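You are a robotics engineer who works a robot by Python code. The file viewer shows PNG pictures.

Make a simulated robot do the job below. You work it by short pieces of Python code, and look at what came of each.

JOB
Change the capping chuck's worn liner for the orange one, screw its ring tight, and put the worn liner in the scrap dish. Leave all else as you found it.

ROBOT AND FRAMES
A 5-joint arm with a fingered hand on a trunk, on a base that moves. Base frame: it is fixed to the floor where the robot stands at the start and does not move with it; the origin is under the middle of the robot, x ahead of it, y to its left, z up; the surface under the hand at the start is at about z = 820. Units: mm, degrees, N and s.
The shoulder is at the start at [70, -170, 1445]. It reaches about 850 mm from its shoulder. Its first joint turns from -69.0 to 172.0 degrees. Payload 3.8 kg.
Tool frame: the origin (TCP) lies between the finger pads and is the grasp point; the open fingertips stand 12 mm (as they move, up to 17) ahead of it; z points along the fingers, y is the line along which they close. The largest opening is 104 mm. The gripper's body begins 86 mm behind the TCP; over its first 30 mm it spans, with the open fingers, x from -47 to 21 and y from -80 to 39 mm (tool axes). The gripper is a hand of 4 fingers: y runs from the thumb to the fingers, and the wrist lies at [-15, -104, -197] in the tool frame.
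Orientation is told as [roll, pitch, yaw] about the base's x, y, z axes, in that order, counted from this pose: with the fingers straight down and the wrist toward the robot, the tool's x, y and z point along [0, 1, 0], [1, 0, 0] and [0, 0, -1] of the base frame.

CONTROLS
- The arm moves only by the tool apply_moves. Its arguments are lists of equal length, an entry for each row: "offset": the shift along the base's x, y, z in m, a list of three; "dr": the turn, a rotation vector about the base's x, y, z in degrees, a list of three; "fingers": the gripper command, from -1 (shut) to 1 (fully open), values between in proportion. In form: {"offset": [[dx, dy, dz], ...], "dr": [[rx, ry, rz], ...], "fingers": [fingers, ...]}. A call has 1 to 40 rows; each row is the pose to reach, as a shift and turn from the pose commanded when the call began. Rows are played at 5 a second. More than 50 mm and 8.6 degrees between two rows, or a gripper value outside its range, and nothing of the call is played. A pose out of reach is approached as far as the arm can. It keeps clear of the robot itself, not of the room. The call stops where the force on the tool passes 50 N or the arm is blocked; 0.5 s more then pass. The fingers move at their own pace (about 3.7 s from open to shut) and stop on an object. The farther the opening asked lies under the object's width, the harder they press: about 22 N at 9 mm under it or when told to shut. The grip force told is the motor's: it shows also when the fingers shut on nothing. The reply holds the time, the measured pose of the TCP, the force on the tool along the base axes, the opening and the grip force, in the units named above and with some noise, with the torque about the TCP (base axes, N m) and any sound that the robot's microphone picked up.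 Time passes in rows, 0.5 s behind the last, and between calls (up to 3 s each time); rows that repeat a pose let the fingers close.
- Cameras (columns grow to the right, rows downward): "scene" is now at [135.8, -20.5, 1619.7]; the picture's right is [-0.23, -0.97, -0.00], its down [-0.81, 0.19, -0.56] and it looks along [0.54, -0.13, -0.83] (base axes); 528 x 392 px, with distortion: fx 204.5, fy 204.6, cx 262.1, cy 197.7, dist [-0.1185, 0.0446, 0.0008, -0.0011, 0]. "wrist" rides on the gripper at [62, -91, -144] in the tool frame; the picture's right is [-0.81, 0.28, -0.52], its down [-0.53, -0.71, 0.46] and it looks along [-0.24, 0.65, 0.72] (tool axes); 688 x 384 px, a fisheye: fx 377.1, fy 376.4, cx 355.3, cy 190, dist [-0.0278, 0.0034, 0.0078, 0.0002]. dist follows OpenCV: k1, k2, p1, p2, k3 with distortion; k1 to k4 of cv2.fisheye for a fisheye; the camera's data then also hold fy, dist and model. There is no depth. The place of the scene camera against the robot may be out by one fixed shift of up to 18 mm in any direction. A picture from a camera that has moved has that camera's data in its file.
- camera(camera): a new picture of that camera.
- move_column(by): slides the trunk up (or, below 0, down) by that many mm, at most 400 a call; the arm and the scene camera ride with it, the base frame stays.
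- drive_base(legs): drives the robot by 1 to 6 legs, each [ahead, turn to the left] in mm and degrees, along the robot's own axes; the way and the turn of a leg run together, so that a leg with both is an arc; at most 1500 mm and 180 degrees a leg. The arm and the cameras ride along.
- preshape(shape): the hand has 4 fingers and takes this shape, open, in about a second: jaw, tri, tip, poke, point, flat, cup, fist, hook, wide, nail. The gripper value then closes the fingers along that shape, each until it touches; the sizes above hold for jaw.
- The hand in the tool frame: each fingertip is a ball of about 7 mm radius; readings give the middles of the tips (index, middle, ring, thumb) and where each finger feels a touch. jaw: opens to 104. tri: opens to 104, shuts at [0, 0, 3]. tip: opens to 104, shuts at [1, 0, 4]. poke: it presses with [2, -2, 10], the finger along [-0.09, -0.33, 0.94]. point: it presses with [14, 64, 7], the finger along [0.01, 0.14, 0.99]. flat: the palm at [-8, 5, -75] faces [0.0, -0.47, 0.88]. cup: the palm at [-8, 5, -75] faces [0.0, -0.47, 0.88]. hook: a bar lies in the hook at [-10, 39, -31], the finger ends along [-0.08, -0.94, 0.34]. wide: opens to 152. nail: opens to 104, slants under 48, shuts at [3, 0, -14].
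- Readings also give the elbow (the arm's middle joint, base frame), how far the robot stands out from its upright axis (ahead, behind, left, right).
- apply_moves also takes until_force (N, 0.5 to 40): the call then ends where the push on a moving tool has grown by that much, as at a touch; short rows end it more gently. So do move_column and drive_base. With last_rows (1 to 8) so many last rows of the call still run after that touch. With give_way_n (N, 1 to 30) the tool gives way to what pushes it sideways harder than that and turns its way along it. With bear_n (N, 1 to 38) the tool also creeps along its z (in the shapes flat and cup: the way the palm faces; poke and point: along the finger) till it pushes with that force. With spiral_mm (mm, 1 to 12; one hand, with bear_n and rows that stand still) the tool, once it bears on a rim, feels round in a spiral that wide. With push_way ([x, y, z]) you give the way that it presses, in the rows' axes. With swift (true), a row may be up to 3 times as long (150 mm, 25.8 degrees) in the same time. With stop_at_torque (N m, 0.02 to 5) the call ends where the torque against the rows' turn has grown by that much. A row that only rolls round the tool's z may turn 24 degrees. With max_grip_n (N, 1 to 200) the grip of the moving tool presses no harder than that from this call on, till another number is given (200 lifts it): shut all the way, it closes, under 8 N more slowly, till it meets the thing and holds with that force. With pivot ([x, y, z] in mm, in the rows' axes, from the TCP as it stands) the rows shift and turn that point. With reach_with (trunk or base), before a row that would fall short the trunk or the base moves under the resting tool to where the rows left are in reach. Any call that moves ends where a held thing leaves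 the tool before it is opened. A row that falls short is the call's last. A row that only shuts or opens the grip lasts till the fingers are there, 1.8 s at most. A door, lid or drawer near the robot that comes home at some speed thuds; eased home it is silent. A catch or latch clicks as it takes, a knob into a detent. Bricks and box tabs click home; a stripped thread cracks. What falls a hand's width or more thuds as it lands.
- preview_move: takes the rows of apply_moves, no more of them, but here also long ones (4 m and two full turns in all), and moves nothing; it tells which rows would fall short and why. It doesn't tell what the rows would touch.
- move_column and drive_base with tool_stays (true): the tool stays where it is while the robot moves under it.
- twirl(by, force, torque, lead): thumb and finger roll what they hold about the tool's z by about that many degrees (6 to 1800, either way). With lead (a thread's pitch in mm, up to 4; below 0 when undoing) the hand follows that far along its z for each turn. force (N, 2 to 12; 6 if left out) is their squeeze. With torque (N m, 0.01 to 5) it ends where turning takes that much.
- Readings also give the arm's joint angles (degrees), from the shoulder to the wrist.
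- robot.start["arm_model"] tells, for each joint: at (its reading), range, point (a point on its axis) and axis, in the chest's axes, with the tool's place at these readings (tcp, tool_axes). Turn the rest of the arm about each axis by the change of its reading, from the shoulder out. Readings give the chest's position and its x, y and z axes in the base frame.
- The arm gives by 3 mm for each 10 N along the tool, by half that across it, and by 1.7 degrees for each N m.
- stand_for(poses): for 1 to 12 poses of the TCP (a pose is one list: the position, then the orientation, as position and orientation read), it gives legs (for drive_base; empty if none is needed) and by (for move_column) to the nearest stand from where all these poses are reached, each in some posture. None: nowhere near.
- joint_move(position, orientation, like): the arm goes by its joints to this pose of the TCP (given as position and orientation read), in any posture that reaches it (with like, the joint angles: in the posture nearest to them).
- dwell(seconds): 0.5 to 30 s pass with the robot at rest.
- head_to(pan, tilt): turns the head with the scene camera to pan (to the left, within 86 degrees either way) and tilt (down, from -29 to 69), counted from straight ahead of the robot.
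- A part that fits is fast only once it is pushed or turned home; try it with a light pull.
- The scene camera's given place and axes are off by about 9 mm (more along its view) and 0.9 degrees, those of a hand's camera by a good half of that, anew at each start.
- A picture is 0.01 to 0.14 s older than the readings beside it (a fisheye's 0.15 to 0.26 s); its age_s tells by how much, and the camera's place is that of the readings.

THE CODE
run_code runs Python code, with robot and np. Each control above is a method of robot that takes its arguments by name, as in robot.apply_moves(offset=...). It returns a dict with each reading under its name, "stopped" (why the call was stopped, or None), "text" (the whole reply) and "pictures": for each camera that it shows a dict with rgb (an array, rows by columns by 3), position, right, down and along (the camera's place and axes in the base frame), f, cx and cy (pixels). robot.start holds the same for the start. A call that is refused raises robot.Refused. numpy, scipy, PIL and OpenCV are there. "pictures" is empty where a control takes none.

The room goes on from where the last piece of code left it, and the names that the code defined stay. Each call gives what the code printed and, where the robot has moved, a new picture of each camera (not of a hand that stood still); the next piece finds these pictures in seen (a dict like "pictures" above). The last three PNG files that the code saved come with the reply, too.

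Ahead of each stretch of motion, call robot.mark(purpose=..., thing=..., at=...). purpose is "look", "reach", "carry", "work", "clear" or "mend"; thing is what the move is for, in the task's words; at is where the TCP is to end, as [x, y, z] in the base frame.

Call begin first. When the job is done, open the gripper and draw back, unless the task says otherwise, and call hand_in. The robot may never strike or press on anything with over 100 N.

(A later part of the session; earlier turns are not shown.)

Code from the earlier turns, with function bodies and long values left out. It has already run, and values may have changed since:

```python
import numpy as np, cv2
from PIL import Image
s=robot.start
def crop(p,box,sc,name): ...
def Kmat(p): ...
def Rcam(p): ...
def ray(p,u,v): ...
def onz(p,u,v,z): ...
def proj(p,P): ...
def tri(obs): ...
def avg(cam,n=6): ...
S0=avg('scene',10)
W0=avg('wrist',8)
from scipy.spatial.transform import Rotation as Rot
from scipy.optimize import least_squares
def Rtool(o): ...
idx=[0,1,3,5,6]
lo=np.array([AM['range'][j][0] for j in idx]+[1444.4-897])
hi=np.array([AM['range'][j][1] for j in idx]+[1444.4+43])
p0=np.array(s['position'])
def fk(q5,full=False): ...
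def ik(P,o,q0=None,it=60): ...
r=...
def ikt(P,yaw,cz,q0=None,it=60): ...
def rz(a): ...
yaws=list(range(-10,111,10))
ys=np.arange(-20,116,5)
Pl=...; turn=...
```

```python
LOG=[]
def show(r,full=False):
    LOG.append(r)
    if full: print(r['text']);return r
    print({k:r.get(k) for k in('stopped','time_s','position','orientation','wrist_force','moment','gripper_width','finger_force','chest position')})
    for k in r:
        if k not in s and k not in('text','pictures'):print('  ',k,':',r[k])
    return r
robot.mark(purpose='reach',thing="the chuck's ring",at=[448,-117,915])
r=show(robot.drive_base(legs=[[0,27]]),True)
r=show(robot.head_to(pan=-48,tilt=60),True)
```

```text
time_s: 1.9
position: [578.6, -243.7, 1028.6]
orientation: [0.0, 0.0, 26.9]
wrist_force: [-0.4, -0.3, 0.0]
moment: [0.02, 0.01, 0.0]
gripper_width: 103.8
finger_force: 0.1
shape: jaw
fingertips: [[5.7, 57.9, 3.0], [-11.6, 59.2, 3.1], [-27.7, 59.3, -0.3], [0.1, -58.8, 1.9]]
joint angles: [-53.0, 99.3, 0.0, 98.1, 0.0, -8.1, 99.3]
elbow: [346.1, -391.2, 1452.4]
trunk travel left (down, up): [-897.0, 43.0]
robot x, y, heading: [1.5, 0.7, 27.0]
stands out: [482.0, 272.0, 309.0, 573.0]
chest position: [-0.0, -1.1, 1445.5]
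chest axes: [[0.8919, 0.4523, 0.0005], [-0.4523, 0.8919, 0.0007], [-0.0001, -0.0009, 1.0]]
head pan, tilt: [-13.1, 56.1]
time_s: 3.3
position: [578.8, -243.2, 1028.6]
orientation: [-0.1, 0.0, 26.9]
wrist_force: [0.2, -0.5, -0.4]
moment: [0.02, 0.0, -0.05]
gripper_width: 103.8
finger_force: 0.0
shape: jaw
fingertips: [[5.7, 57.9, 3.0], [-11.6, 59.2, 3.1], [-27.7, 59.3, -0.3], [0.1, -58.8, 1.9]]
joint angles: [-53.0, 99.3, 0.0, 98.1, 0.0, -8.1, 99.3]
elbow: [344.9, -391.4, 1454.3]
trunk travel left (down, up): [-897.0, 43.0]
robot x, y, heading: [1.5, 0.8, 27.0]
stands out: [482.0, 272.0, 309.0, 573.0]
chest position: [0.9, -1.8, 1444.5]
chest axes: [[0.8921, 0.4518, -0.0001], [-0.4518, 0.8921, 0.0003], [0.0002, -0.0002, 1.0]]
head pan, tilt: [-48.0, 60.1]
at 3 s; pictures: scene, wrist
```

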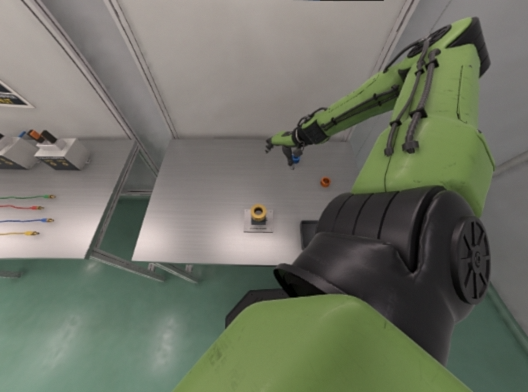

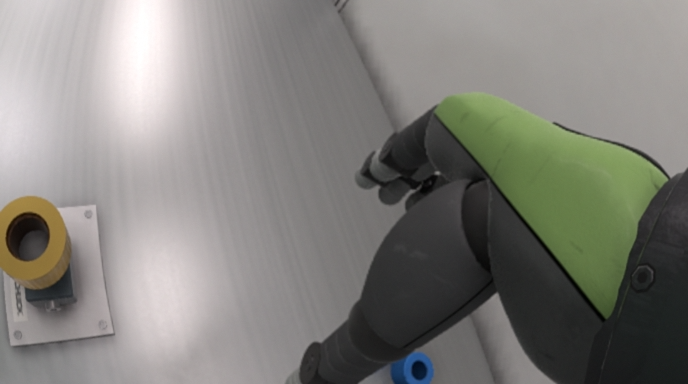

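```python
S1=avg('scene',8);W1=avg('wrist',8)
crop(W1,(0,180,130,360),6,'a.png');crop(S1,(235,195,285,240),16,'b.png');crop(W0,(240,190,320,265),10,'c.png')
print(W1['position'],S1['position'])
print('screw far right',tri([(W0,38.4,109),(W1,102,325)]))
print('screw far left',tri([(W0,16.4,51.6),(W1,88,213.5)]))
print('blue',tri([(W0,293,89.5),(W1,418.5,369)]))
```

```text
[ 469.1 -229.7 1171. ] [ 121.3   -7.4 1613.8]
screw far right (array([ 463.9 , -176.15,  841.34]), [array([-0.1,  0.1]), array([0.1, 0. ])])
screw far left (array([501.47, -83.53, 841.68]), [array([-0. ,  0.1]), array([-0. , -0.1])])
blue (array([ 686.26, -396.58,  852.03]), [array([-0.2,  0.1]), array([ 0.3, -0. ])])
at 3 s; pictures: a.png, b.png, c.png
```

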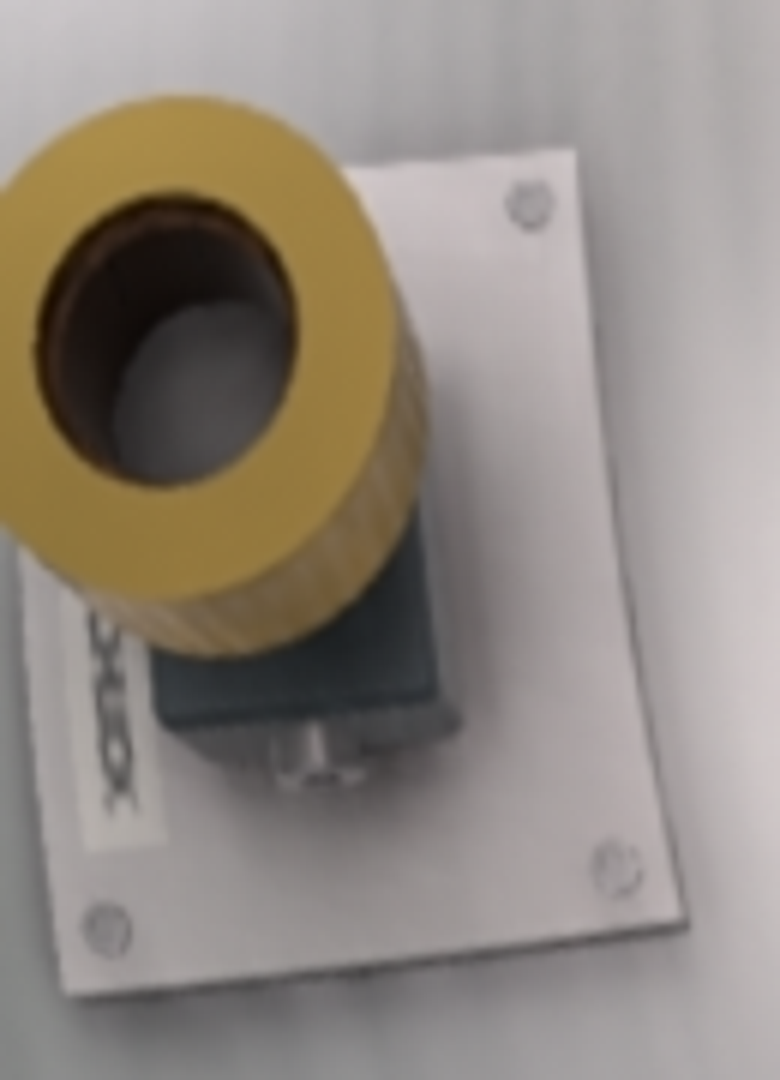

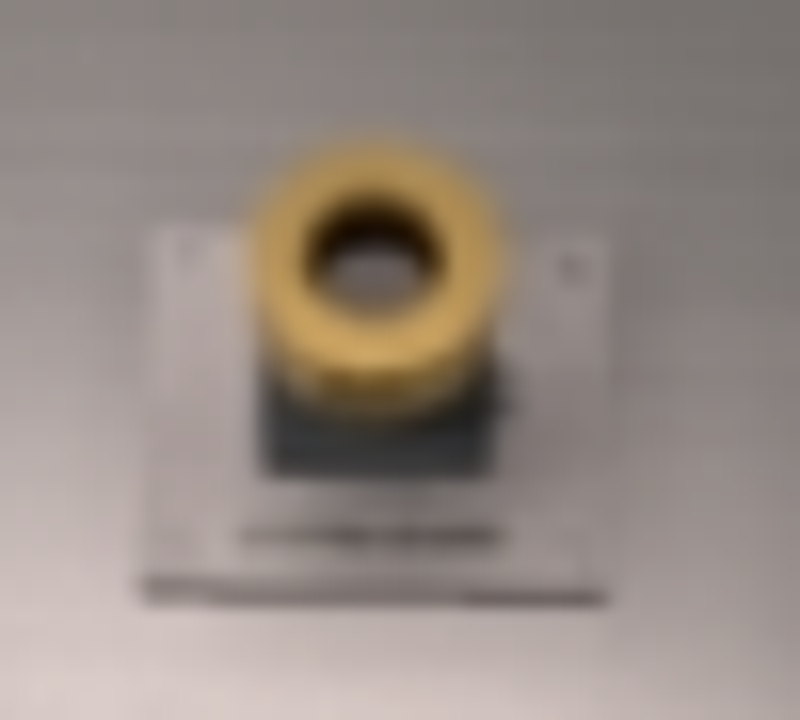

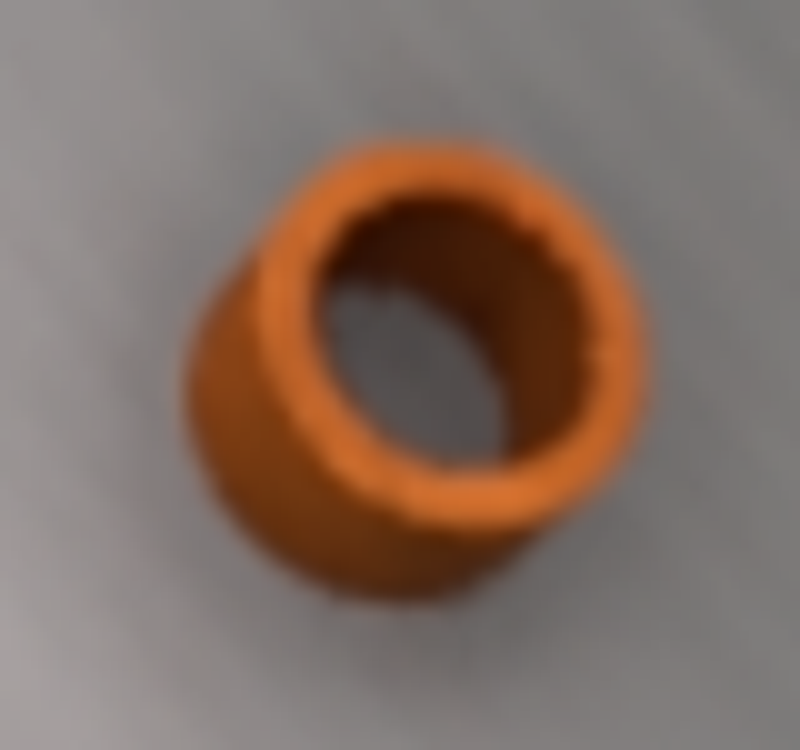

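```python
print(tri([(W1,27.5,236.2),(S1,257.9,210.5)]),tri([(W1,27.5,236.2),(S0,268.3,229.7)]))
for z in(900,910,920,930):print(z,onz(W1,27.5,236.2,z),np.linalg.norm(onz(W1,30,195.3,z)-onz(W1,25,280,z)))
HD=26.88;CH=np.array([0.3,-1.4,0])
cur=r
def hgt(P,yaw,tilt=(0,0),q0=None):
    """chest height over the TCP for a pose (base frame, yaw in base frame)"""
    Pl=rz(-HD)@(np.array([P[0],P[1],900.])-CH)
    o=Rot.from_matrix(rz(-HD)@Rot.from_euler('xyz',[tilt[0],tilt[1],yaw],degrees=True).as_matrix()).as_euler('xyz',degrees=True)
    q,e=ik(Pl,o,q0);return (q[5]-900 if e<.5 else np.nan),q
print(hgt(r['position'],26.9),r['chest position'][2]-r['position'][2])
def surf(P0,y0,way,n,f0,f1,ease=True):
    """rows on the reach surface through waypoints (x,y,yaw)"""
    pts=np.array([[P0[0],P0[1],y0]]+[list(w) for w in way],float)
    d=np.r_[0,np.cumsum(np.linalg.norm(np.diff(pts,axis=0)*[1,1,4],axis=1))];d/=d[-1]
    from scipy.interpolate import PchipInterpolator
    sp=PchipInterpolator(d,pts);h0=hgt(P0,y0)[0];o=[];dr=[];f=[]
    for a in np.linspace(0,1,n+1)[1:]:
        b=(0.5*a+0.5*a*a*(3-2*a)) if ease else a
        x,y,yw=sp(b);h=hgt([x,y],yw)[0];assert np.isfinite(h),(x,y,yw)
        o.append([(x-P0[0])/1000,(y-P0[1])/1000,(h0-h)/1000]);dr.append([0,0,yw-y0]);f.append(f0+(f1-f0)*a)
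    return dict(offset=np.array(o).tolist(),dr=np.array(dr).tolist(),fingers=[float(v) for v in f])
mv=surf(r['position'],26.9,[(443,-114,66)],9,1,1);print(np.array(mv['offset'])*1000);print(robot.preview_move(**mv)['text'])
```

```text
(array([ 445.54, -115.25,  925.25]), [array([-0.3,  0.9]), array([-0.2, -0.1])]) (array([ 445.63, -115.39,  925.67]), [array([-0.3,  0.8]), array([-0.1, -0.1])])
900 [ 443.62 -102.95  900.  ] 64.34479647624073
910 [ 444.56 -107.63  910.  ] 61.97044974280015
920 [ 445.5  -112.31  920.  ] 59.59610300935953
930 [ 446.44 -116.98  930.  ] 57.2217562759189
(np.float64(415.70248981902273), array([ -53.  ,   99.47,   98.39,   -8.36,   99.46, 1315.7 ])) 415.9000000000001
[[  -9.87    9.39   -1.93]
 [ -23.66   22.51   -4.04]
 [ -40.24   38.28   -5.54]
 [ -58.49   55.65   -5.76]
 [ -77.31   73.55   -4.3 ]
 [ -95.56   90.92   -1.15]
 [-112.14  106.69    3.28]
 [-125.93  119.81    8.16]
 [-135.8   129.2    12.36]]
every row is in reach
fingertips at the last pose, as now bent (base frame): [[461.0, -59.0, 1038.0], [477.0, -65.0, 1037.0], [493.0, -72.0, 1041.0], [419.0, -168.0, 1039.0]]
at 3 s; pictures: scene, wrist
```

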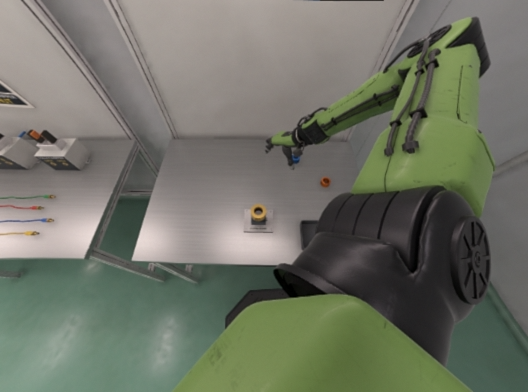

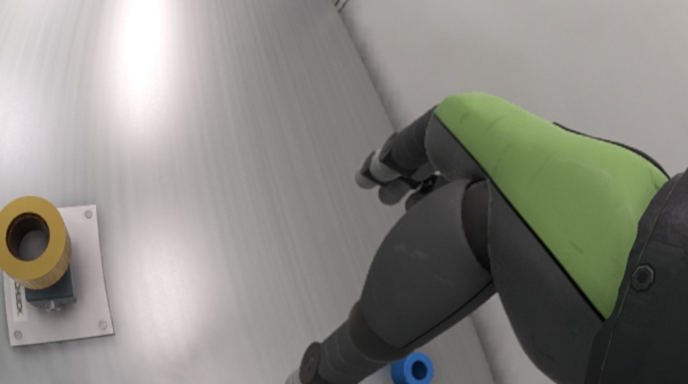

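```python
mv=surf(r['position'],26.9,[(445,-114,47)],9,1,1)
o=np.array(mv['offset']);last=o[-1].copy()
o=np.vstack([o,last-[0,0,.008],last-[0,0,.016],last-[0,0,.022]])
mv=dict(offset=o.tolist(),dr=mv['dr']+[mv['dr'][-1]]*3,fingers=[1]*12)
robot.mark(purpose='reach',thing="the chuck's ring",at=[445,-114,912])
r=show(robot.apply_moves(**mv),True)
```

```text
time_s: 5.8
position: [445.5, -117.3, 1047.0]
orientation: [-0.2, 0.0, 47.0]
wrist_force: [0.1, 0.5, 0.7]
moment: [0.01, 0.02, 0.02]
gripper_width: 103.8
finger_force: 0.1
shape: jaw
fingertips: [[5.7, 57.9, 3.0], [-11.6, 59.2, 3.1], [-27.7, 59.3, -0.3], [0.1, -58.8, 1.9]]
joint angles: [-53.1, 97.7, 0.0, 128.6, 0.0, -26.8, 81.4]
elbow: [339.3, -393.3, 1447.5]
out of reach, approached as far as the arm can: row 10 (row 10: the arm can't take that pose from this posture; short by 7.0 mm and 0.0 degrees)
joints allow a turn about the tool's z of: [0.0, 0.0]
trunk travel left (down, up): [-897.0, 43.0]
robot x, y, heading: [1.5, 0.8, 27.0]
stands out: [423.0, 272.0, 309.0, 579.0]
chest position: [0.9, -1.9, 1444.3]
chest axes: [[0.8921, 0.4518, 0.0], [-0.4518, 0.8921, 0.0004], [0.0002, -0.0003, 1.0]]
head pan, tilt: [-48.0, 60.1]
at 6 s; pictures: scene, wrist
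```

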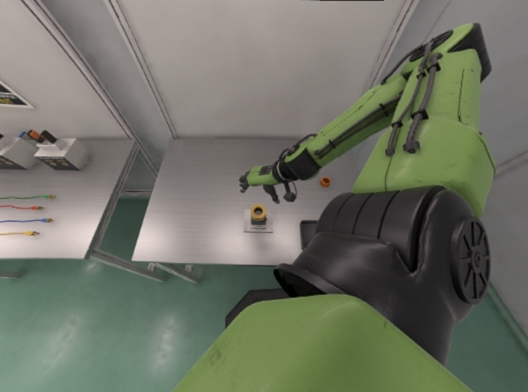

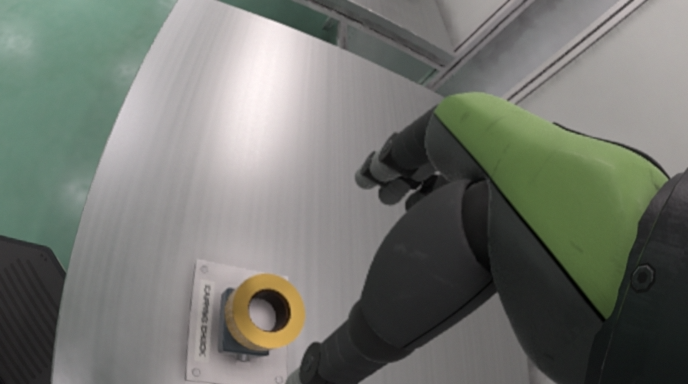

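```python
W2=avg('wrist',8);R2=r
crop(W2,(180,250,320,384),7,'a.png');crop(W2,(345,140,445,220),8,'b.png')
print(robot.preview_move(offset=[[0,0,0]],dr=[[0,0,0]],fingers=[1])['text'])
print(np.array(r['position'])+np.array(r['fingertips'])@Rtool(r['orientation']).T)
print(hgt(r['position'],47.0))
```

```text
every row is in reach
fingertips at the last pose, as now bent (base frame): [[480.0, -69.0, 1044.0], [493.0, -79.0, 1043.0], [506.0, -91.0, 1047.0], [405.0, -158.0, 1045.0]]
[[ 480.83  -71.07 1043.98]
 [ 494.37  -81.92 1043.94]
 [ 506.2   -92.82 1047.4 ]
 [ 405.33 -160.24 1045.1 ]]
(np.float64(398.76996129597933), array([ -53.12,   97.49,  128.31,  -26.24,   81.36, 1298.77]))
at 6 s; pictures: scene, wrist, a.png, b.png
```

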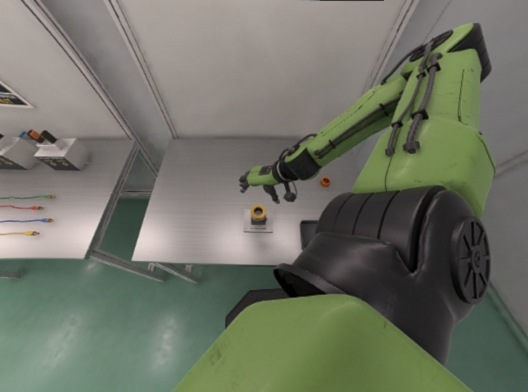

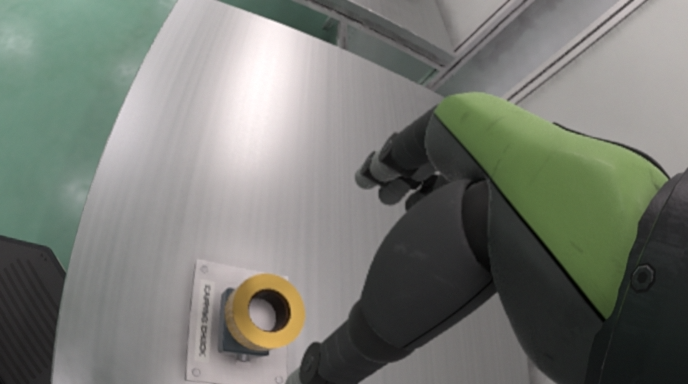

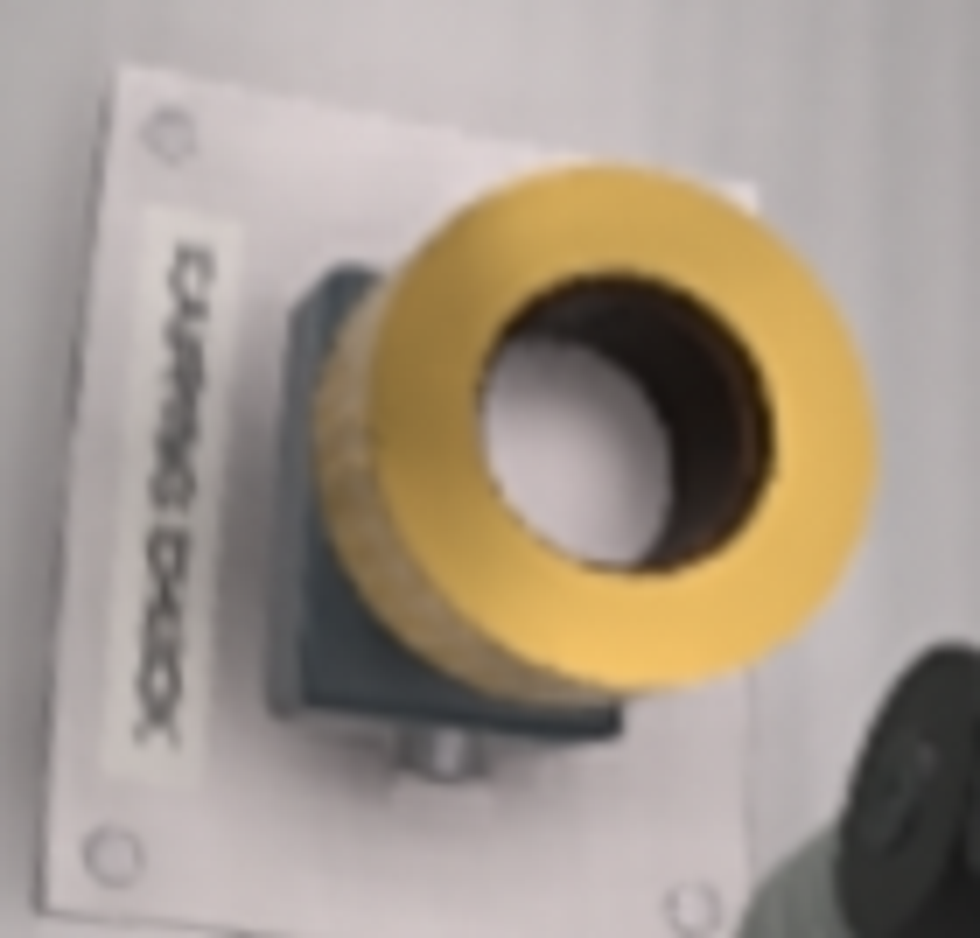

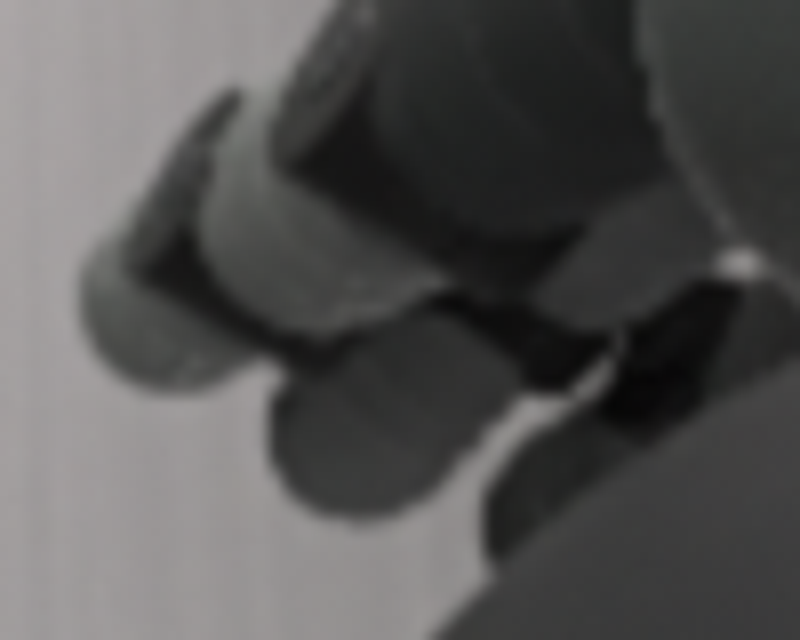

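```python
def corr(p,x):
    q=dict(p);R=Rcam(p);U,_,Vt=np.linalg.svd(R);R=U@Vt
    q['position']=np.array(p['position'])+R@x[:3];Rn=R@Rot.from_rotvec(np.radians(x[3:6])).as_matrix()
    q['right'],q['down'],q['along']=Rn.T;return q
tipsW=np.array(R2['position'])+np.array(R2['fingertips'])@Rtool(R2['orientation']).T
print(proj(W2,tipsW))
OBS={'fr':[(W0,38.3,109),(W1,102.5,324.3),(W2,278.6,379.5)],'fl':[(W0,16.3,51.7),(W1,87.7,213.5)],'nr':[(W1,17.3,334.5),(W2,195.8,371.8)],'ring':[(W1,27.5,236.2),(W2,269.1,309.8)],'blue':[(W0,293.8,89.5),(W1,418.5,369)]}
TIPOBS=[(W2,tipsW[0],366,177.4),(W2,tipsW[1],389.5,193.3),(W2,tipsW[2],415.8,204.5)]
def BA(wt=1/1.5):
    names=list(OBS);X0=np.concatenate([tri(OBS[n])[0] for n in names])
    def f(x):
        e=[x[:3]/3,x[3:6]/.35]
        for i,n in enumerate(names):
            for p,u,v in OBS[n]:e.append((proj(corr(p,x),x[6+3*i:9+3*i])[0]-[u,v])/.7)
        for p,P,u,v in TIPOBS:e.append((proj(corr(p,x),P)[0]-[u,v])*wt)
        return np.concatenate(e)
    z=least_squares(f,np.r_[np.zeros(6),X0]);print('cam',z.x[:6],'cost',z.cost)
    for i,n in enumerate(names):print(' ',n,z.x[6+3*i:9+3*i])
    return z.x[:6]
for n in OBS:print(n,tri(OBS[n]))
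BA(0);XC=BA()
```

```text
[[374.22 174.44]
 [398.23 189.11]
 [422.65 200.86]
 [315.57 377.61]]
fr (array([ 463.44, -176.57,  841.36]), [array([-0.1,  0.5]), array([-0.6,  1.4]), array([ 1.1, -1.3])])
fl (array([501.27, -83.42, 841.6 ]), [array([-0.1,  0.1]), array([ 0.1, -0. ])])
nr (array([ 389.19, -146.93,  840.23]), [array([-0.1,  1.5]), array([ 0.4, -1.3])])
ring (array([ 445.2 , -115.6 ,  924.53]), [array([-0.3,  2. ]), array([ 0.6, -1.5])])
blue (array([ 687.02, -397.18,  851.6 ]), [array([-0.5,  0.3]), array([ 0.7, -0.1])])
cam [ 2.31 -1.41  2.5   0.19  0.17 -0.31] cost 2.217912308403739
  fr [ 469.22 -176.36  837.06]
  fl [506.25 -82.3  836.89]
  nr [ 394.34 -146.91  837.88]
  ring [ 450.1  -114.94  923.01]
  blue [ 694.92 -398.75  849.68]
cam [ 4.08 -1.5   1.87  0.14  0.18 -0.23] cost 2.9165478549323174
  fr [ 469.89 -177.22  838.19]
  fl [507.06 -83.11 838.02]
  nr [ 395.04 -147.67  839.47]
  ring [ 450.87 -115.82  924.53]
  blue [ 695.57 -400.3   850.42]
at 6 s; pictures: none, as the robot has not moved
```

```python
robot.mark(purpose='reach',thing="the chuck's ring",at=[450,-115,914])
r=show(robot.preshape(shape='tip'));print(r['fingertips'])
r=show(robot.move_column(by=-97),True)
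W3=avg('wrist',8);R3=r
crop(W3,(200,190,420,384),5,'a.png')
```

```text
{'stopped': None, 'time_s': 6.7, 'position': [445.5, -117.3, 1047.0], 'orientation': [-0.3, 0.0, 47.0], 'wrist_force': [-0.1, -0.3, 0.0], 'moment': [0.02, 0.02, 0.07], 'gripper_width': 97.8, 'finger_force': 0.0, 'chest position': [0.8, -1.8, 1444.3]}
[[-0.4, 58.0, 1.8], [-9.8, -4.3, -43.1], [-24.6, -6.9, -51.9], [0.1, -58.8, 1.9]]
time_s: 8.4
position: [444.9, -115.7, 950.8]
orientation: [0.0, 0.0, 47.1]
wrist_force: [0.1, -0.2, 0.4]
moment: [-0.03, 0.01, 0.0]
gripper_width: 97.8
finger_force: 0.0
shape: tip
fingertips: [[-0.4, 58.0, 1.8], [-8.4, -2.9, -47.8], [-24.9, -8.2, -54.7], [-0.4, -60.1, 1.3]]
joint angles: [-53.0, 97.6, 0.0, 128.5, 0.0, -26.3, 81.4]
elbow: [340.1, -396.8, 1351.3]
trunk travel left (down, up): [-800.0, 140.0]
robot x, y, heading: [1.5, 0.8, 27.0]
stands out: [410.0, 272.0, 309.0, 578.0]
chest position: [-0.9, -0.3, 1347.3]
chest axes: [[0.8921, 0.4518, 0.0003], [-0.4518, 0.8921, 0.0], [-0.0003, -0.0001, 1.0]]
head pan, tilt: [-48.0, 60.1]
at 9 s; pictures: scene, wrist, a.png
```

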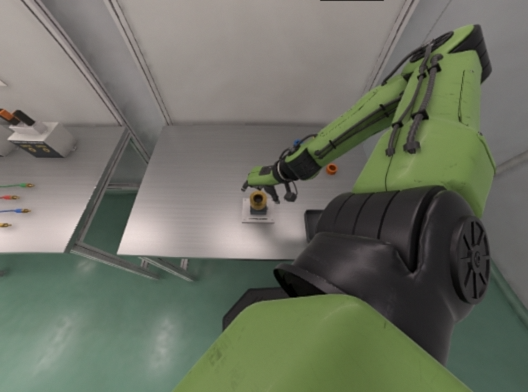

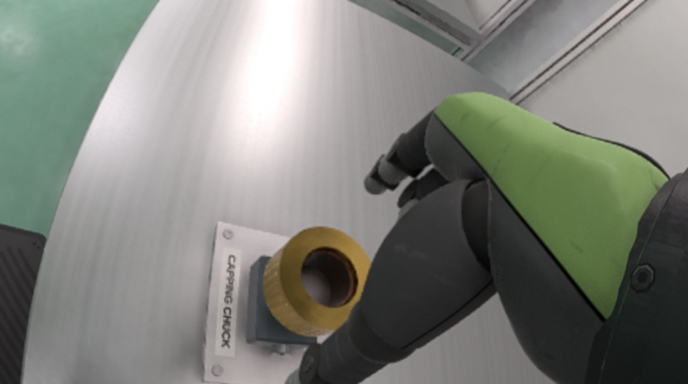

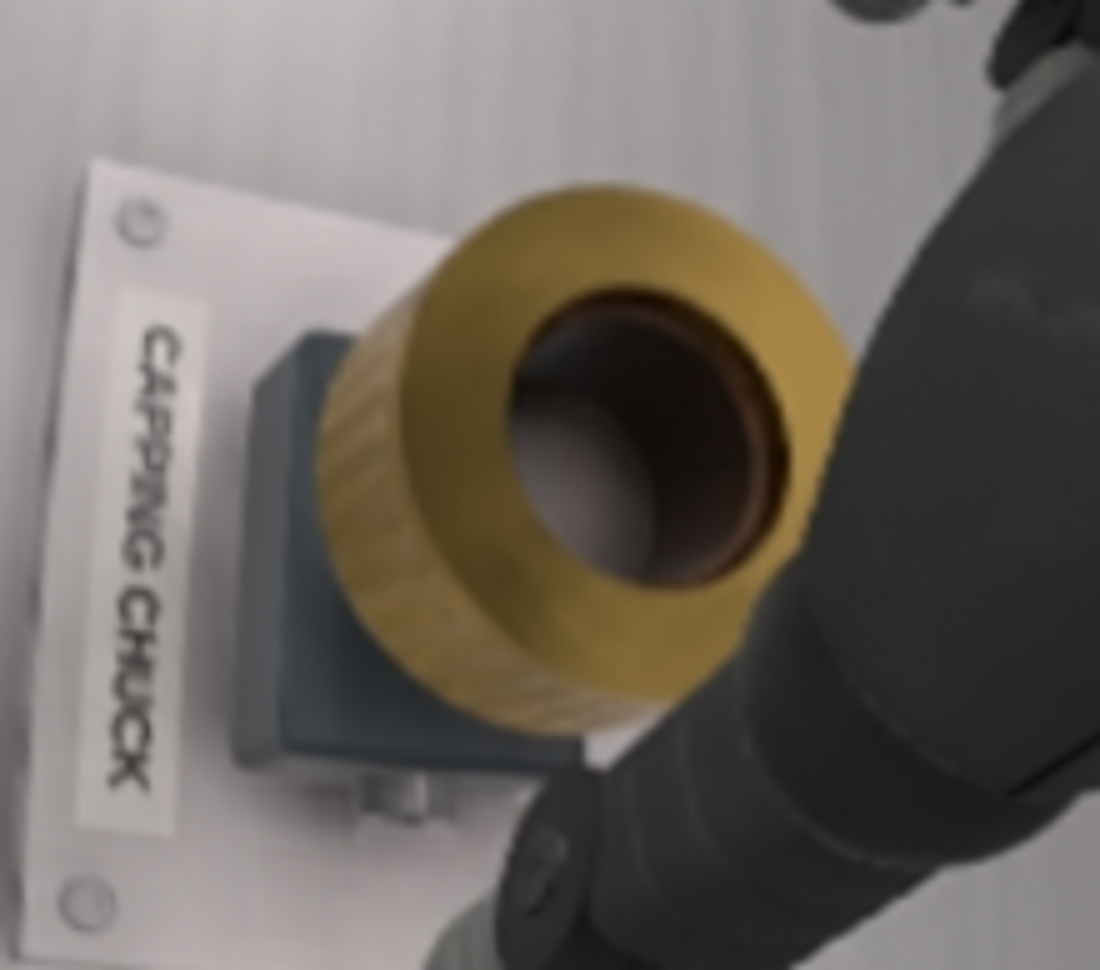

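```python
def px(box,sc,pts): return [(box[0]+u/sc-.5,box[1]+v/sc-.5) for u,v in pts]
def circ(p,pts,z):
    Q=np.array([onz(p,u,v,z)[:2] for u,v in pts]);A=np.c_[2*Q,np.ones(len(Q))];k=np.linalg.lstsq(A,(Q**2).sum(1),rcond=None)[0]
    rr=np.sqrt(k[2]+k[0]**2+k[1]**2);return np.r_[k[:2],z],round(2*rr,2),round(np.std(np.linalg.norm(Q-k[:2],axis=1)),2)
def overlay(p,circles,box,sc,name):
    im=np.array(Image.fromarray(p['rgb']).crop(box).resize(((box[2]-box[0])*sc,(box[3]-box[1])*sc),Image.BICUBIC))
    a=np.linspace(0,2*np.pi,60)
    for (x,y,z,d) in circles:
        for u,v in proj(p,np.c_[x+d/2*np.cos(a),y+d/2*np.sin(a),z+0*a]):cv2.circle(im,(int((u-box[0]+.5)*sc),int((v-box[1]+.5)*sc)),1,(0,255,255),-1)
    Image.fromarray(im).save(name)
inner=px((200,190),5,[(625,287),(540,322),(507,410),(540,515),(600,570),(670,589),(750,560),(790,470),(765,375),(700,308)])
outer=px((200,190),5,[(610,183),(500,212),(425,290),(401,400),(425,520),(490,620),(580,682),(660,699),(740,225),(820,305)])
bot=px((200,190),5,[(318,470),(335,560),(400,660),(480,718),(570,736),(330,390)])
c=circ(corr(W3,XC),inner,924)[0];u,v=proj(corr(W3,XC),c)[0]
OBS['ring'].append((W3,u,v));OBS['nr'].append((W3,)+px((200,190),5,[(88,903)])[0]);OBS['nl']=[(W2,203.8,268.8),(W3,)+px((200,190),5,[(142,222)])[0]]
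XC=BA()
for z in(922,924,926):print(circ(corr(W3,XC),inner,z),circ(corr(W3,XC),outer,z))
for z in(895,898,901,904):print(circ(corr(W3,XC),bot,z))
```

```text
cam [ 5.82 -1.83  4.1   0.06 -0.22 -0.17] cost 7.109817234537833
  fr [ 470.27 -176.7   837.38]
  fl [507.21 -83.06 838.36]
  nr [ 394.83 -147.01  836.89]
  ring [ 451.63 -114.93  922.01]
  blue [ 696.54 -399.72  847.96]
  nl [432.66 -52.59 833.41]
(array([ 451.3 , -114.95,  922.  ]), np.float64(34.18), np.float64(0.09)) (array([ 451.52, -114.89,  922.  ]), np.float64(58.51), np.float64(0.17))
(array([ 450.05, -115.24,  924.  ]), np.float64(33.78), np.float64(0.09)) (array([ 450.28, -115.18,  924.  ]), np.float64(57.83), np.float64(0.17))
(array([ 448.81, -115.53,  926.  ]), np.float64(33.38), np.float64(0.09)) (array([ 449.03, -115.47,  926.  ]), np.float64(57.14), np.float64(0.17))
(array([ 452.57, -114.69,  895.  ]), np.float64(60.11), np.float64(0.1))
(array([ 450.93, -115.07,  898.  ]), np.float64(59.2), np.float64(0.1))
(array([ 449.3 , -115.45,  901.  ]), np.float64(58.3), np.float64(0.1))
(array([ 447.67, -115.83,  904.  ]), np.float64(57.39), np.float64(0.09))
at 9 s; pictures: none, as the robot has not moved
```

```python
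def fcmd(w): return float(np.clip(w/104*2-1,-1,1))
mv=surf(r['position'],47.0,[(451,-115,47)],3,1,fcmd(78))
print(robot.preview_move(**mv)['text'])
r=show(robot.apply_moves(**mv));print(r['fingertips'])
r=show(robot.move_column(by=float(914-r['position'][2]),until_force=6))
W4=avg('wrist',4);R4=r
crop(W4,(230,170,430,384),5,'a.png')
```

```text
every row is in reach
fingertips at the last pose, as now bent (base frame): [[491.0, -72.0, 950.0], [456.0, -123.0, 999.0], [465.0, -137.0, 1007.0], [411.0, -158.0, 950.0]]
{'stopped': None, 'time_s': 12.0, 'position': [452.3, -115.1, 952.4], 'orientation': [0.0, 0.0, 47.1], 'wrist_force': [0.4, -0.6, -0.5], 'moment': [-0.02, 0.02, 0.05], 'gripper_width': 90.9, 'finger_force': 6.8, 'chest position': [-0.4, -0.4, 1347.3]}
   joints allow a turn about the tool's z of : [0.0, 0.0]
[[0.2, 44.4, 6.2], [-8.4, -2.9, -47.8], [-25.1, -6.3, -55.0], [0.1, -50.1, 2.7]]
{'stopped': None, 'time_s': 14.9, 'position': [451.3, -116.3, 913.4], 'orientation': [0.0, 0.0, 47.1], 'wrist_force': [-0.2, -1.1, -0.3], 'moment': [-0.02, -0.01, 0.04], 'gripper_width': 80.0, 'finger_force': 0.0, 'chest position': [-0.3, -0.3, 1309.8]}
at 15 s; pictures: scene, wrist, a.png
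```

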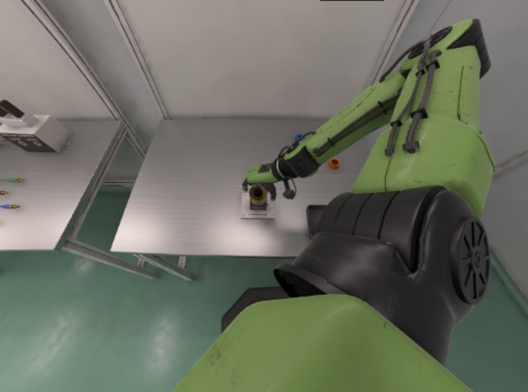

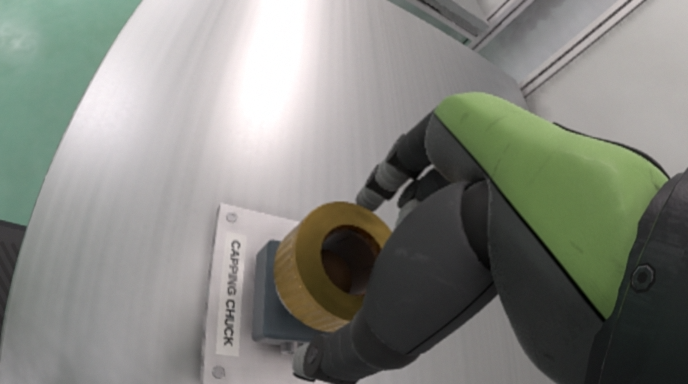

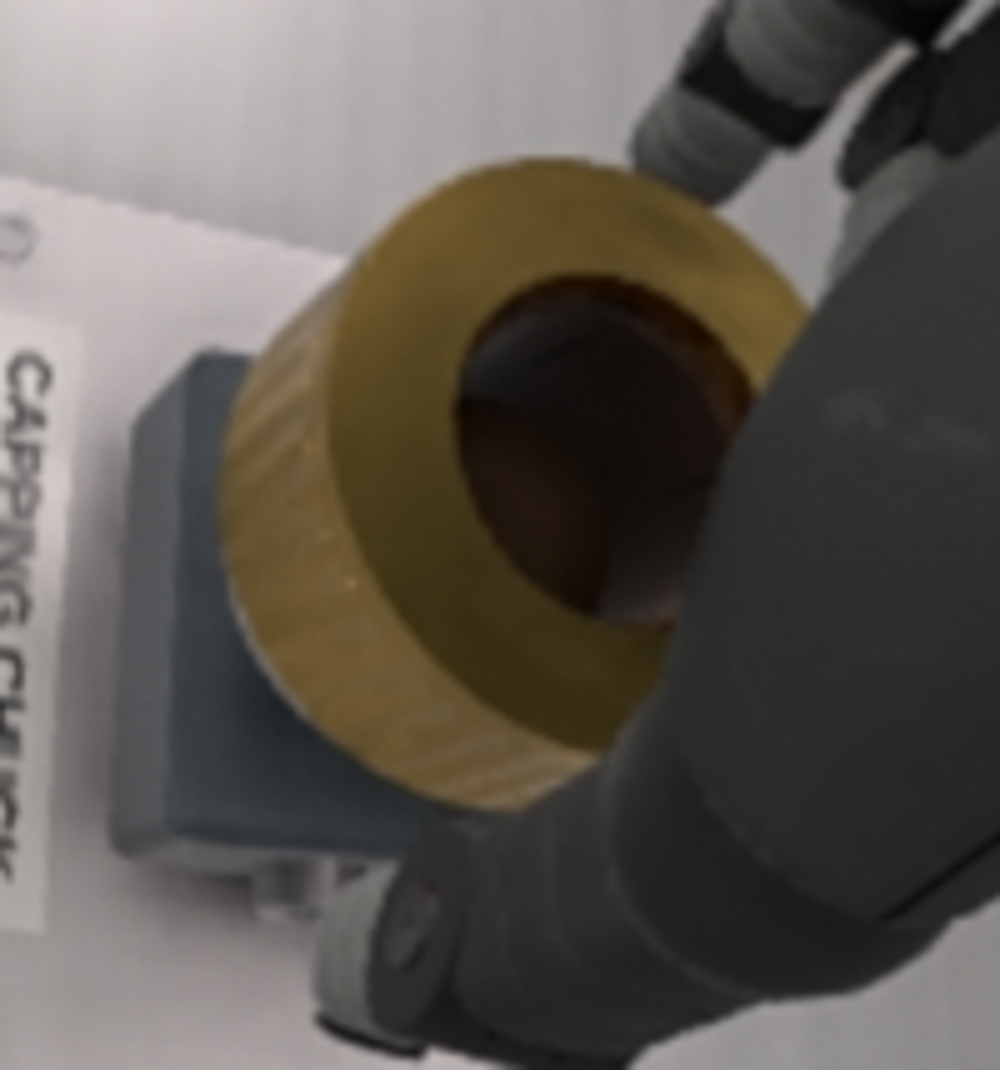

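```python
print(r['fingertips'])
outer4=px((230,170),5,[(545,157),(440,188),(355,275),(327,400),(350,540),(420,655),(520,728),(590,750),(660,182),(790,290)])
inner4=px((230,170),5,[(590,275),(500,308),(455,410),(480,520),(550,598),(640,631),(700,320),(750,385)])
bot4=px((230,170),5,[(221,490),(240,605),(310,725),(410,792),(500,809),(235,400)])
for z in(920,922,924):print(circ(corr(W4,XC),inner4,z),circ(corr(W4,XC),outer4,z))
for z in(895,898,901):print(circ(corr(W4,XC),bot4,z))
def grip(w,n=2,**k): return robot.apply_moves(offset=[[0,0,0]]*n,dr=[[0,0,0]]*n,fingers=[fcmd(w)]*n,**k)
c=circ(corr(W4,XC),outer4,922)[0]
print('ring in tool',(c-r['position'])@Rtool(r['orientation']))
if np.linalg.norm(c[:2]-r['position'][:2])<3:
    r=show(grip(0,4),True)
```

```text
[[0.1, 45.8, 4.5], [-8.8, -4.2, -46.7], [-25.1, -6.3, -55.0], [0.5, -46.8, 2.8]]
(array([ 453.55, -114.39,  920.  ]), np.float64(34.5), np.float64(0.09)) (array([ 453.25, -114.2 ,  920.  ]), np.float64(58.47), np.float64(0.27))
(array([ 452.08, -114.75,  922.  ]), np.float64(33.99), np.float64(0.09)) (array([ 451.78, -114.56,  922.  ]), np.float64(57.62), np.float64(0.26))
(array([ 450.6, -115.1,  924. ]), np.float64(33.49), np.float64(0.09)) (array([ 450.31, -114.91,  924.  ]), np.float64(56.77), np.float64(0.26))
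(array([ 452.22, -114.85,  895.  ]), np.float64(57.95), np.float64(0.24))
(array([ 450.38, -115.29,  898.  ]), np.float64(56.88), np.float64(0.24))
(array([ 448.54, -115.73,  901.  ]), np.float64(55.81), np.float64(0.24))
ring in tool [ 0.84  1.61 -8.6 ]
time_s: 18.5
position: [450.8, -116.1, 913.5]
orientation: [0.1, -0.1, 47.2]
wrist_force: [-1.3, -1.0, 0.1]
mean force: [-0.07, -0.09, 0.01]
moment: [0.0, 0.02, 0.02]
gripper_width: 49.7
finger_force: 21.4
shape: tip
fingertips: [[0.7, 36.2, 4.5], [-9.8, -1.6, -58.3], [-24.8, -4.0, -66.0], [0.9, -31.5, 3.2]]
touch: [[0.2, 32.7, 4.5], -, -, [0.8, -25.6, 3.5]]
joint angles: [-52.8, 98.7, 0.0, 127.6, 0.0, -25.4, 82.5]
elbow: [340.7, -391.3, 1320.5]
joints allow a turn about the tool's z of: [0.0, 0.0]
trunk travel left (down, up): [-762.0, 178.0]
robot x, y, heading: [1.5, 0.8, 27.0]
stands out: [403.0, 272.0, 309.0, 578.0]
chest position: [-0.2, -0.5, 1309.9]
chest axes: [[0.8921, 0.4518, 0.0], [-0.4518, 0.8921, 0.0004], [0.0002, -0.0004, 1.0]]
head pan, tilt: [-48.0, 60.1]
at 19 s; pictures: scene, wrist
```

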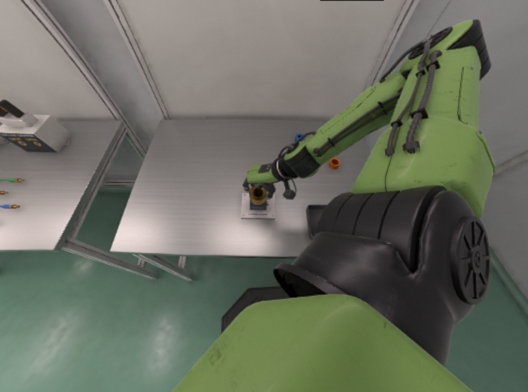

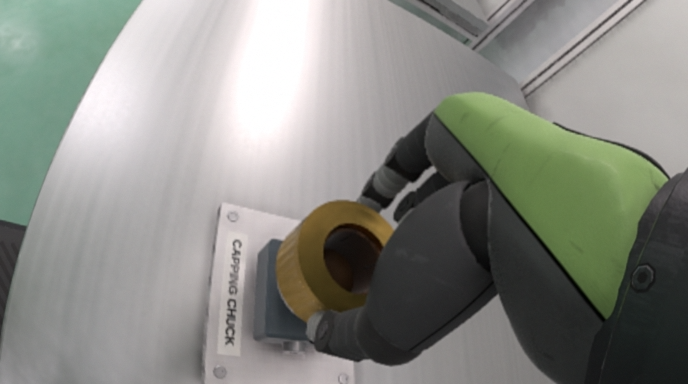

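```python
def q5(r): return np.array(r['joint angles'])[idx]
def near(Pt,Rt,q,wr=120.):
    """nearest pose the five joints can take (chest frame)"""
    q=np.array(q,float)
    for k in range(80):
        p,R,pts=fk(q,True);e=np.r_[Pt-p,cv2.Rodrigues(Rt@R.T)[0].ravel()*wr];J=np.zeros((6,5))
        for i,(pt,a) in enumerate(pts):J[:3,i]=np.cross(a,p-pt);J[3:,i]=a*wr
        dq=np.linalg.solve(J.T@J+5*np.eye(5),J.T@e);m=np.abs(dq).max()
        q=np.clip(q+np.degrees(dq*min(1,.2/m)),lo[:5],hi[:5])
        if m<1e-6:break
    return q,J
def rows(r,offs,yaws,f,piv=(0,0,0),wr=120.,verbose=False):
    """offs (mm, base) and yaws about the pivot (tool frame), put on the arm's reach surface"""
    q=q5(r);pc,Rc=fk(q);H=rz(HD);c=pc+Rc@np.array(piv,float);O=[];D=[]
    for o,y in zip(offs,yaws):
        Rt=rz(y)@Rc;Pt=c+H.T@np.array(o,float)-Rt@np.array(piv,float)
        q,J=near(Pt,Rt,q,wr);p,R=fk(q)
        O.append((H@(p-pc)/1000).tolist());D.append((H@np.degrees(cv2.Rodrigues(R@Rc.T)[0].ravel())).tolist())
        if verbose:print(round(float(y),1),'dev',H@(p-Pt),np.array(D[-1]))
    f=[float(f)]*len(O) if np.isscalar(f) else [float(v) for v in f]
    return dict(offset=O,dr=D,fingers=f)
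ys=[2,5,8,12,16,19]
mv=rows(r,[[0,0,0]]*len(ys),ys,-1,piv=(.7,2.5,0),verbose=True);print(robot.preview_move(**mv)['text'].split('\n')[0])
Wa=avg('wrist',3)
robot.mark(purpose='work',thing="unscrew the chuck's ring",at=[451,-115,914])
r=show(robot.apply_moves(**mv,stop_at_torque=1.6),True)
Wb=avg('wrist',3)
def pair(ps,box,sc,name):
    ims=[Image.fromarray(p['rgb']).crop(box).resize(((box[2]-box[0])*sc,(box[3]-box[1])*sc),Image.BICUBIC) for p in ps]
    Image.fromarray(np.hstack([np.array(i) for i in ims])).save(name)
pair([Wa,Wb],(260,170,410,370),5,'a.png')
```

```text
2.0 dev [ 0.15  0.5  -0.51] [-0.14 -0.08  1.93]
5.0 dev [ 0.37  1.17 -1.24] [-0.29 -0.16  4.86]
8.0 dev [ 0.59  1.75 -1.9 ] [-0.37 -0.19  7.83]
12.0 dev [ 0.87  2.32 -2.6 ] [-0.36 -0.16 11.85]
16.0 dev [ 1.09  2.62 -3.03] [-0.24 -0.07 15.93]
19.0 dev [ 1.18  2.65 -3.13] [-0.1   0.02 19.  ]
every row is in reach
time_s: 20.2
position: [454.4, -112.0, 911.4]
orientation: [-0.2, 0.0, 66.0]
wrist_force: [-1.9, -8.9, 10.8]
moment: [-0.14, 0.07, -0.07]
gripper_width: 48.3
finger_force: 21.6
shape: tip
fingertips: [[-0.7, 33.8, 4.1], [-9.8, -1.6, -58.3], [-24.8, -4.0, -66.0], [0.7, -33.7, 3.2]]
touch: [[-1.5, 29.1, 4.6], -, -, [0.6, -30.6, 2.6]]
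joint angles: [-53.8, 104.6, 0.0, 120.9, 0.0, -7.9, 72.6]
elbow: [367.5, -376.3, 1335.1]
joints allow a turn about the tool's z of: [10.0, -10.0]
trunk travel left (down, up): [-762.0, 178.0]
robot x, y, heading: [1.5, 0.7, 26.9]
stands out: [409.0, 272.0, 309.0, 573.0]
chest position: [-1.7, -0.9, 1309.2]
chest axes: [[0.8922, 0.4516, 0.0018], [-0.4516, 0.8922, 0.0004], [-0.0014, -0.0011, 1.0]]
head pan, tilt: [-48.0, 60.1]
at 20 s; pictures: scene, wrist, a.png
```

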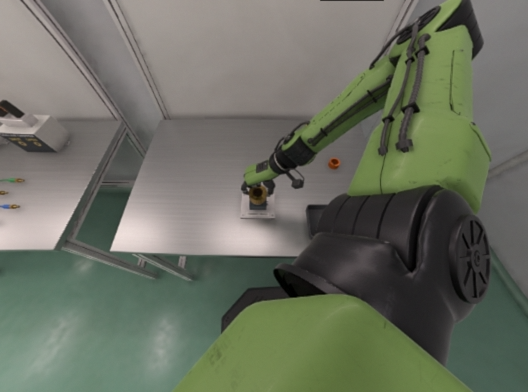

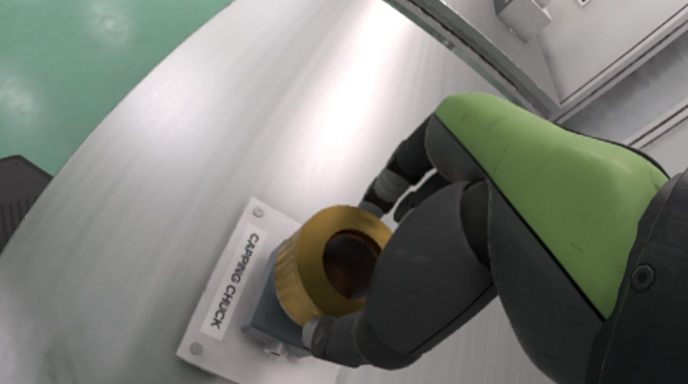

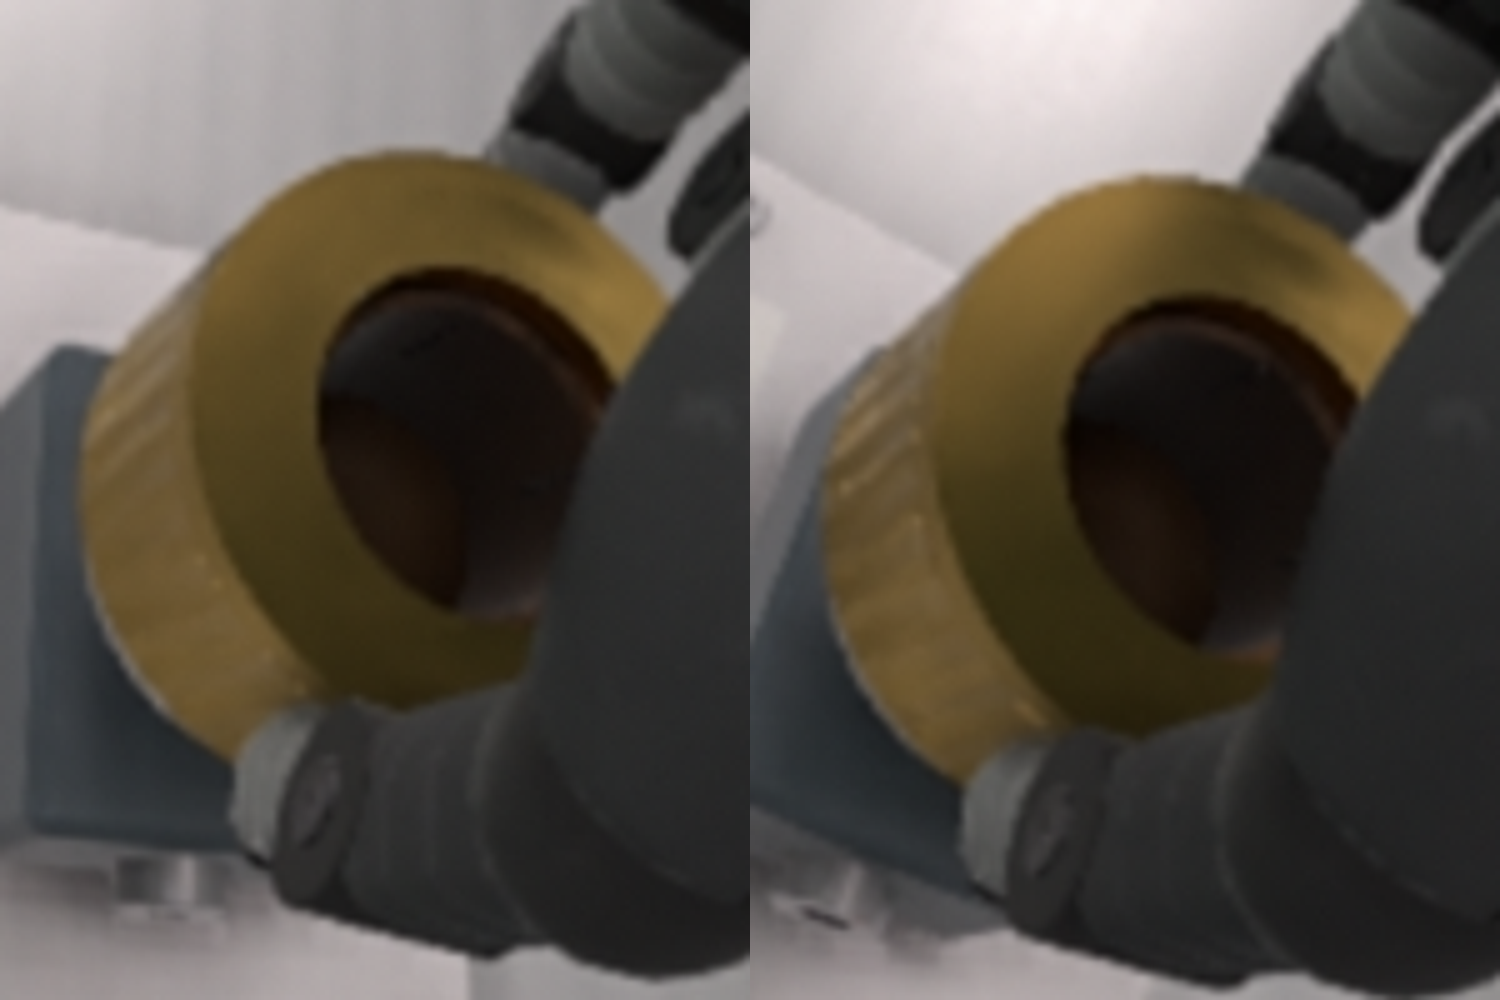

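```python
r=show(robot.move_column(by=6))
mv=surf(r['position'],66,[(r['position'][0]-1.3,r['position'][1]-3,66)],2,-1,-1)
r=show(robot.apply_moves(**mv));print(r['fingertips'])
r=show(robot.twirl(by=-120,force=8,lead=-3),True)
```

```text
{'stopped': None, 'time_s': 21.0, 'position': [454.1, -113.0, 915.5], 'orientation': [0.2, 0.2, 66.2], 'wrist_force': [-1.9, -1.8, -12.2], 'moment': [0.0, 0.0, -0.03], 'gripper_width': 47.3, 'finger_force': 22.1, 'chest position': [1.0, -1.5, 1314.6]}
   touch : [[-1.0, 30.1, 4.9], None, None, [0.7, -26.9, 3.0]]
{'stopped': None, 'time_s': 21.7, 'position': [452.9, -114.8, 913.4], 'orientation': [0.2, 0.1, 66.2], 'wrist_force': [-1.3, 0.9, -0.7], 'moment': [0.0, 0.03, -0.04], 'gripper_width': 47.7, 'finger_force': 22.0, 'chest position': [-0.2, 0.1, 1314.6]}
   touch : [[-1.0, 30.1, 4.1], None, None, [0.4, -26.8, 3.6]]
   joints allow a turn about the tool's z of : [10.0, -10.0]
[[-0.2, 34.5, 3.7], [-9.8, -1.6, -58.3], [-24.8, -4.0, -66.0], [0.0, -32.1, 2.8]]
time_s: 23.1
position: [452.9, -115.3, 913.3]
orientation: [0.2, 0.1, 66.2]
wrist_force: [1.0, -0.9, -0.5]
mean force: [-0.02, -0.43, 0.03]
moment: [0.02, -0.01, -0.01]
gripper_width: 53.2
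finger_force: 8.0
shape: tip
fingertips: [[-0.1, 35.9, 4.4], [-9.8, -1.6, -58.3], [-24.8, -4.0, -66.0], [0.0, -32.1, 2.8]]
touch: [[-0.5, 31.9, 3.7], -, -, [1.5, -27.1, 2.8]]
joint angles: [-54.1, 103.5, 0.0, 120.5, 0.0, -7.4, 71.5]
elbow: [363.2, -376.3, 1334.0]
trunk travel left (down, up): [-768.0, 172.0]
robot x, y, heading: [1.5, 0.7, 27.0]
stands out: [407.0, 272.0, 309.0, 574.0]
chest position: [-0.5, -0.3, 1314.5]
chest axes: [[0.8922, 0.4517, 0.0001], [-0.4517, 0.8922, 0.0004], [0.0001, -0.0004, 1.0]]
head pan, tilt: [-48.0, 60.1]
fingers rolled: 0.0
strokes: 0
stopped: the wrist has no room to roll
at 23 s; pictures: scene, wrist
```

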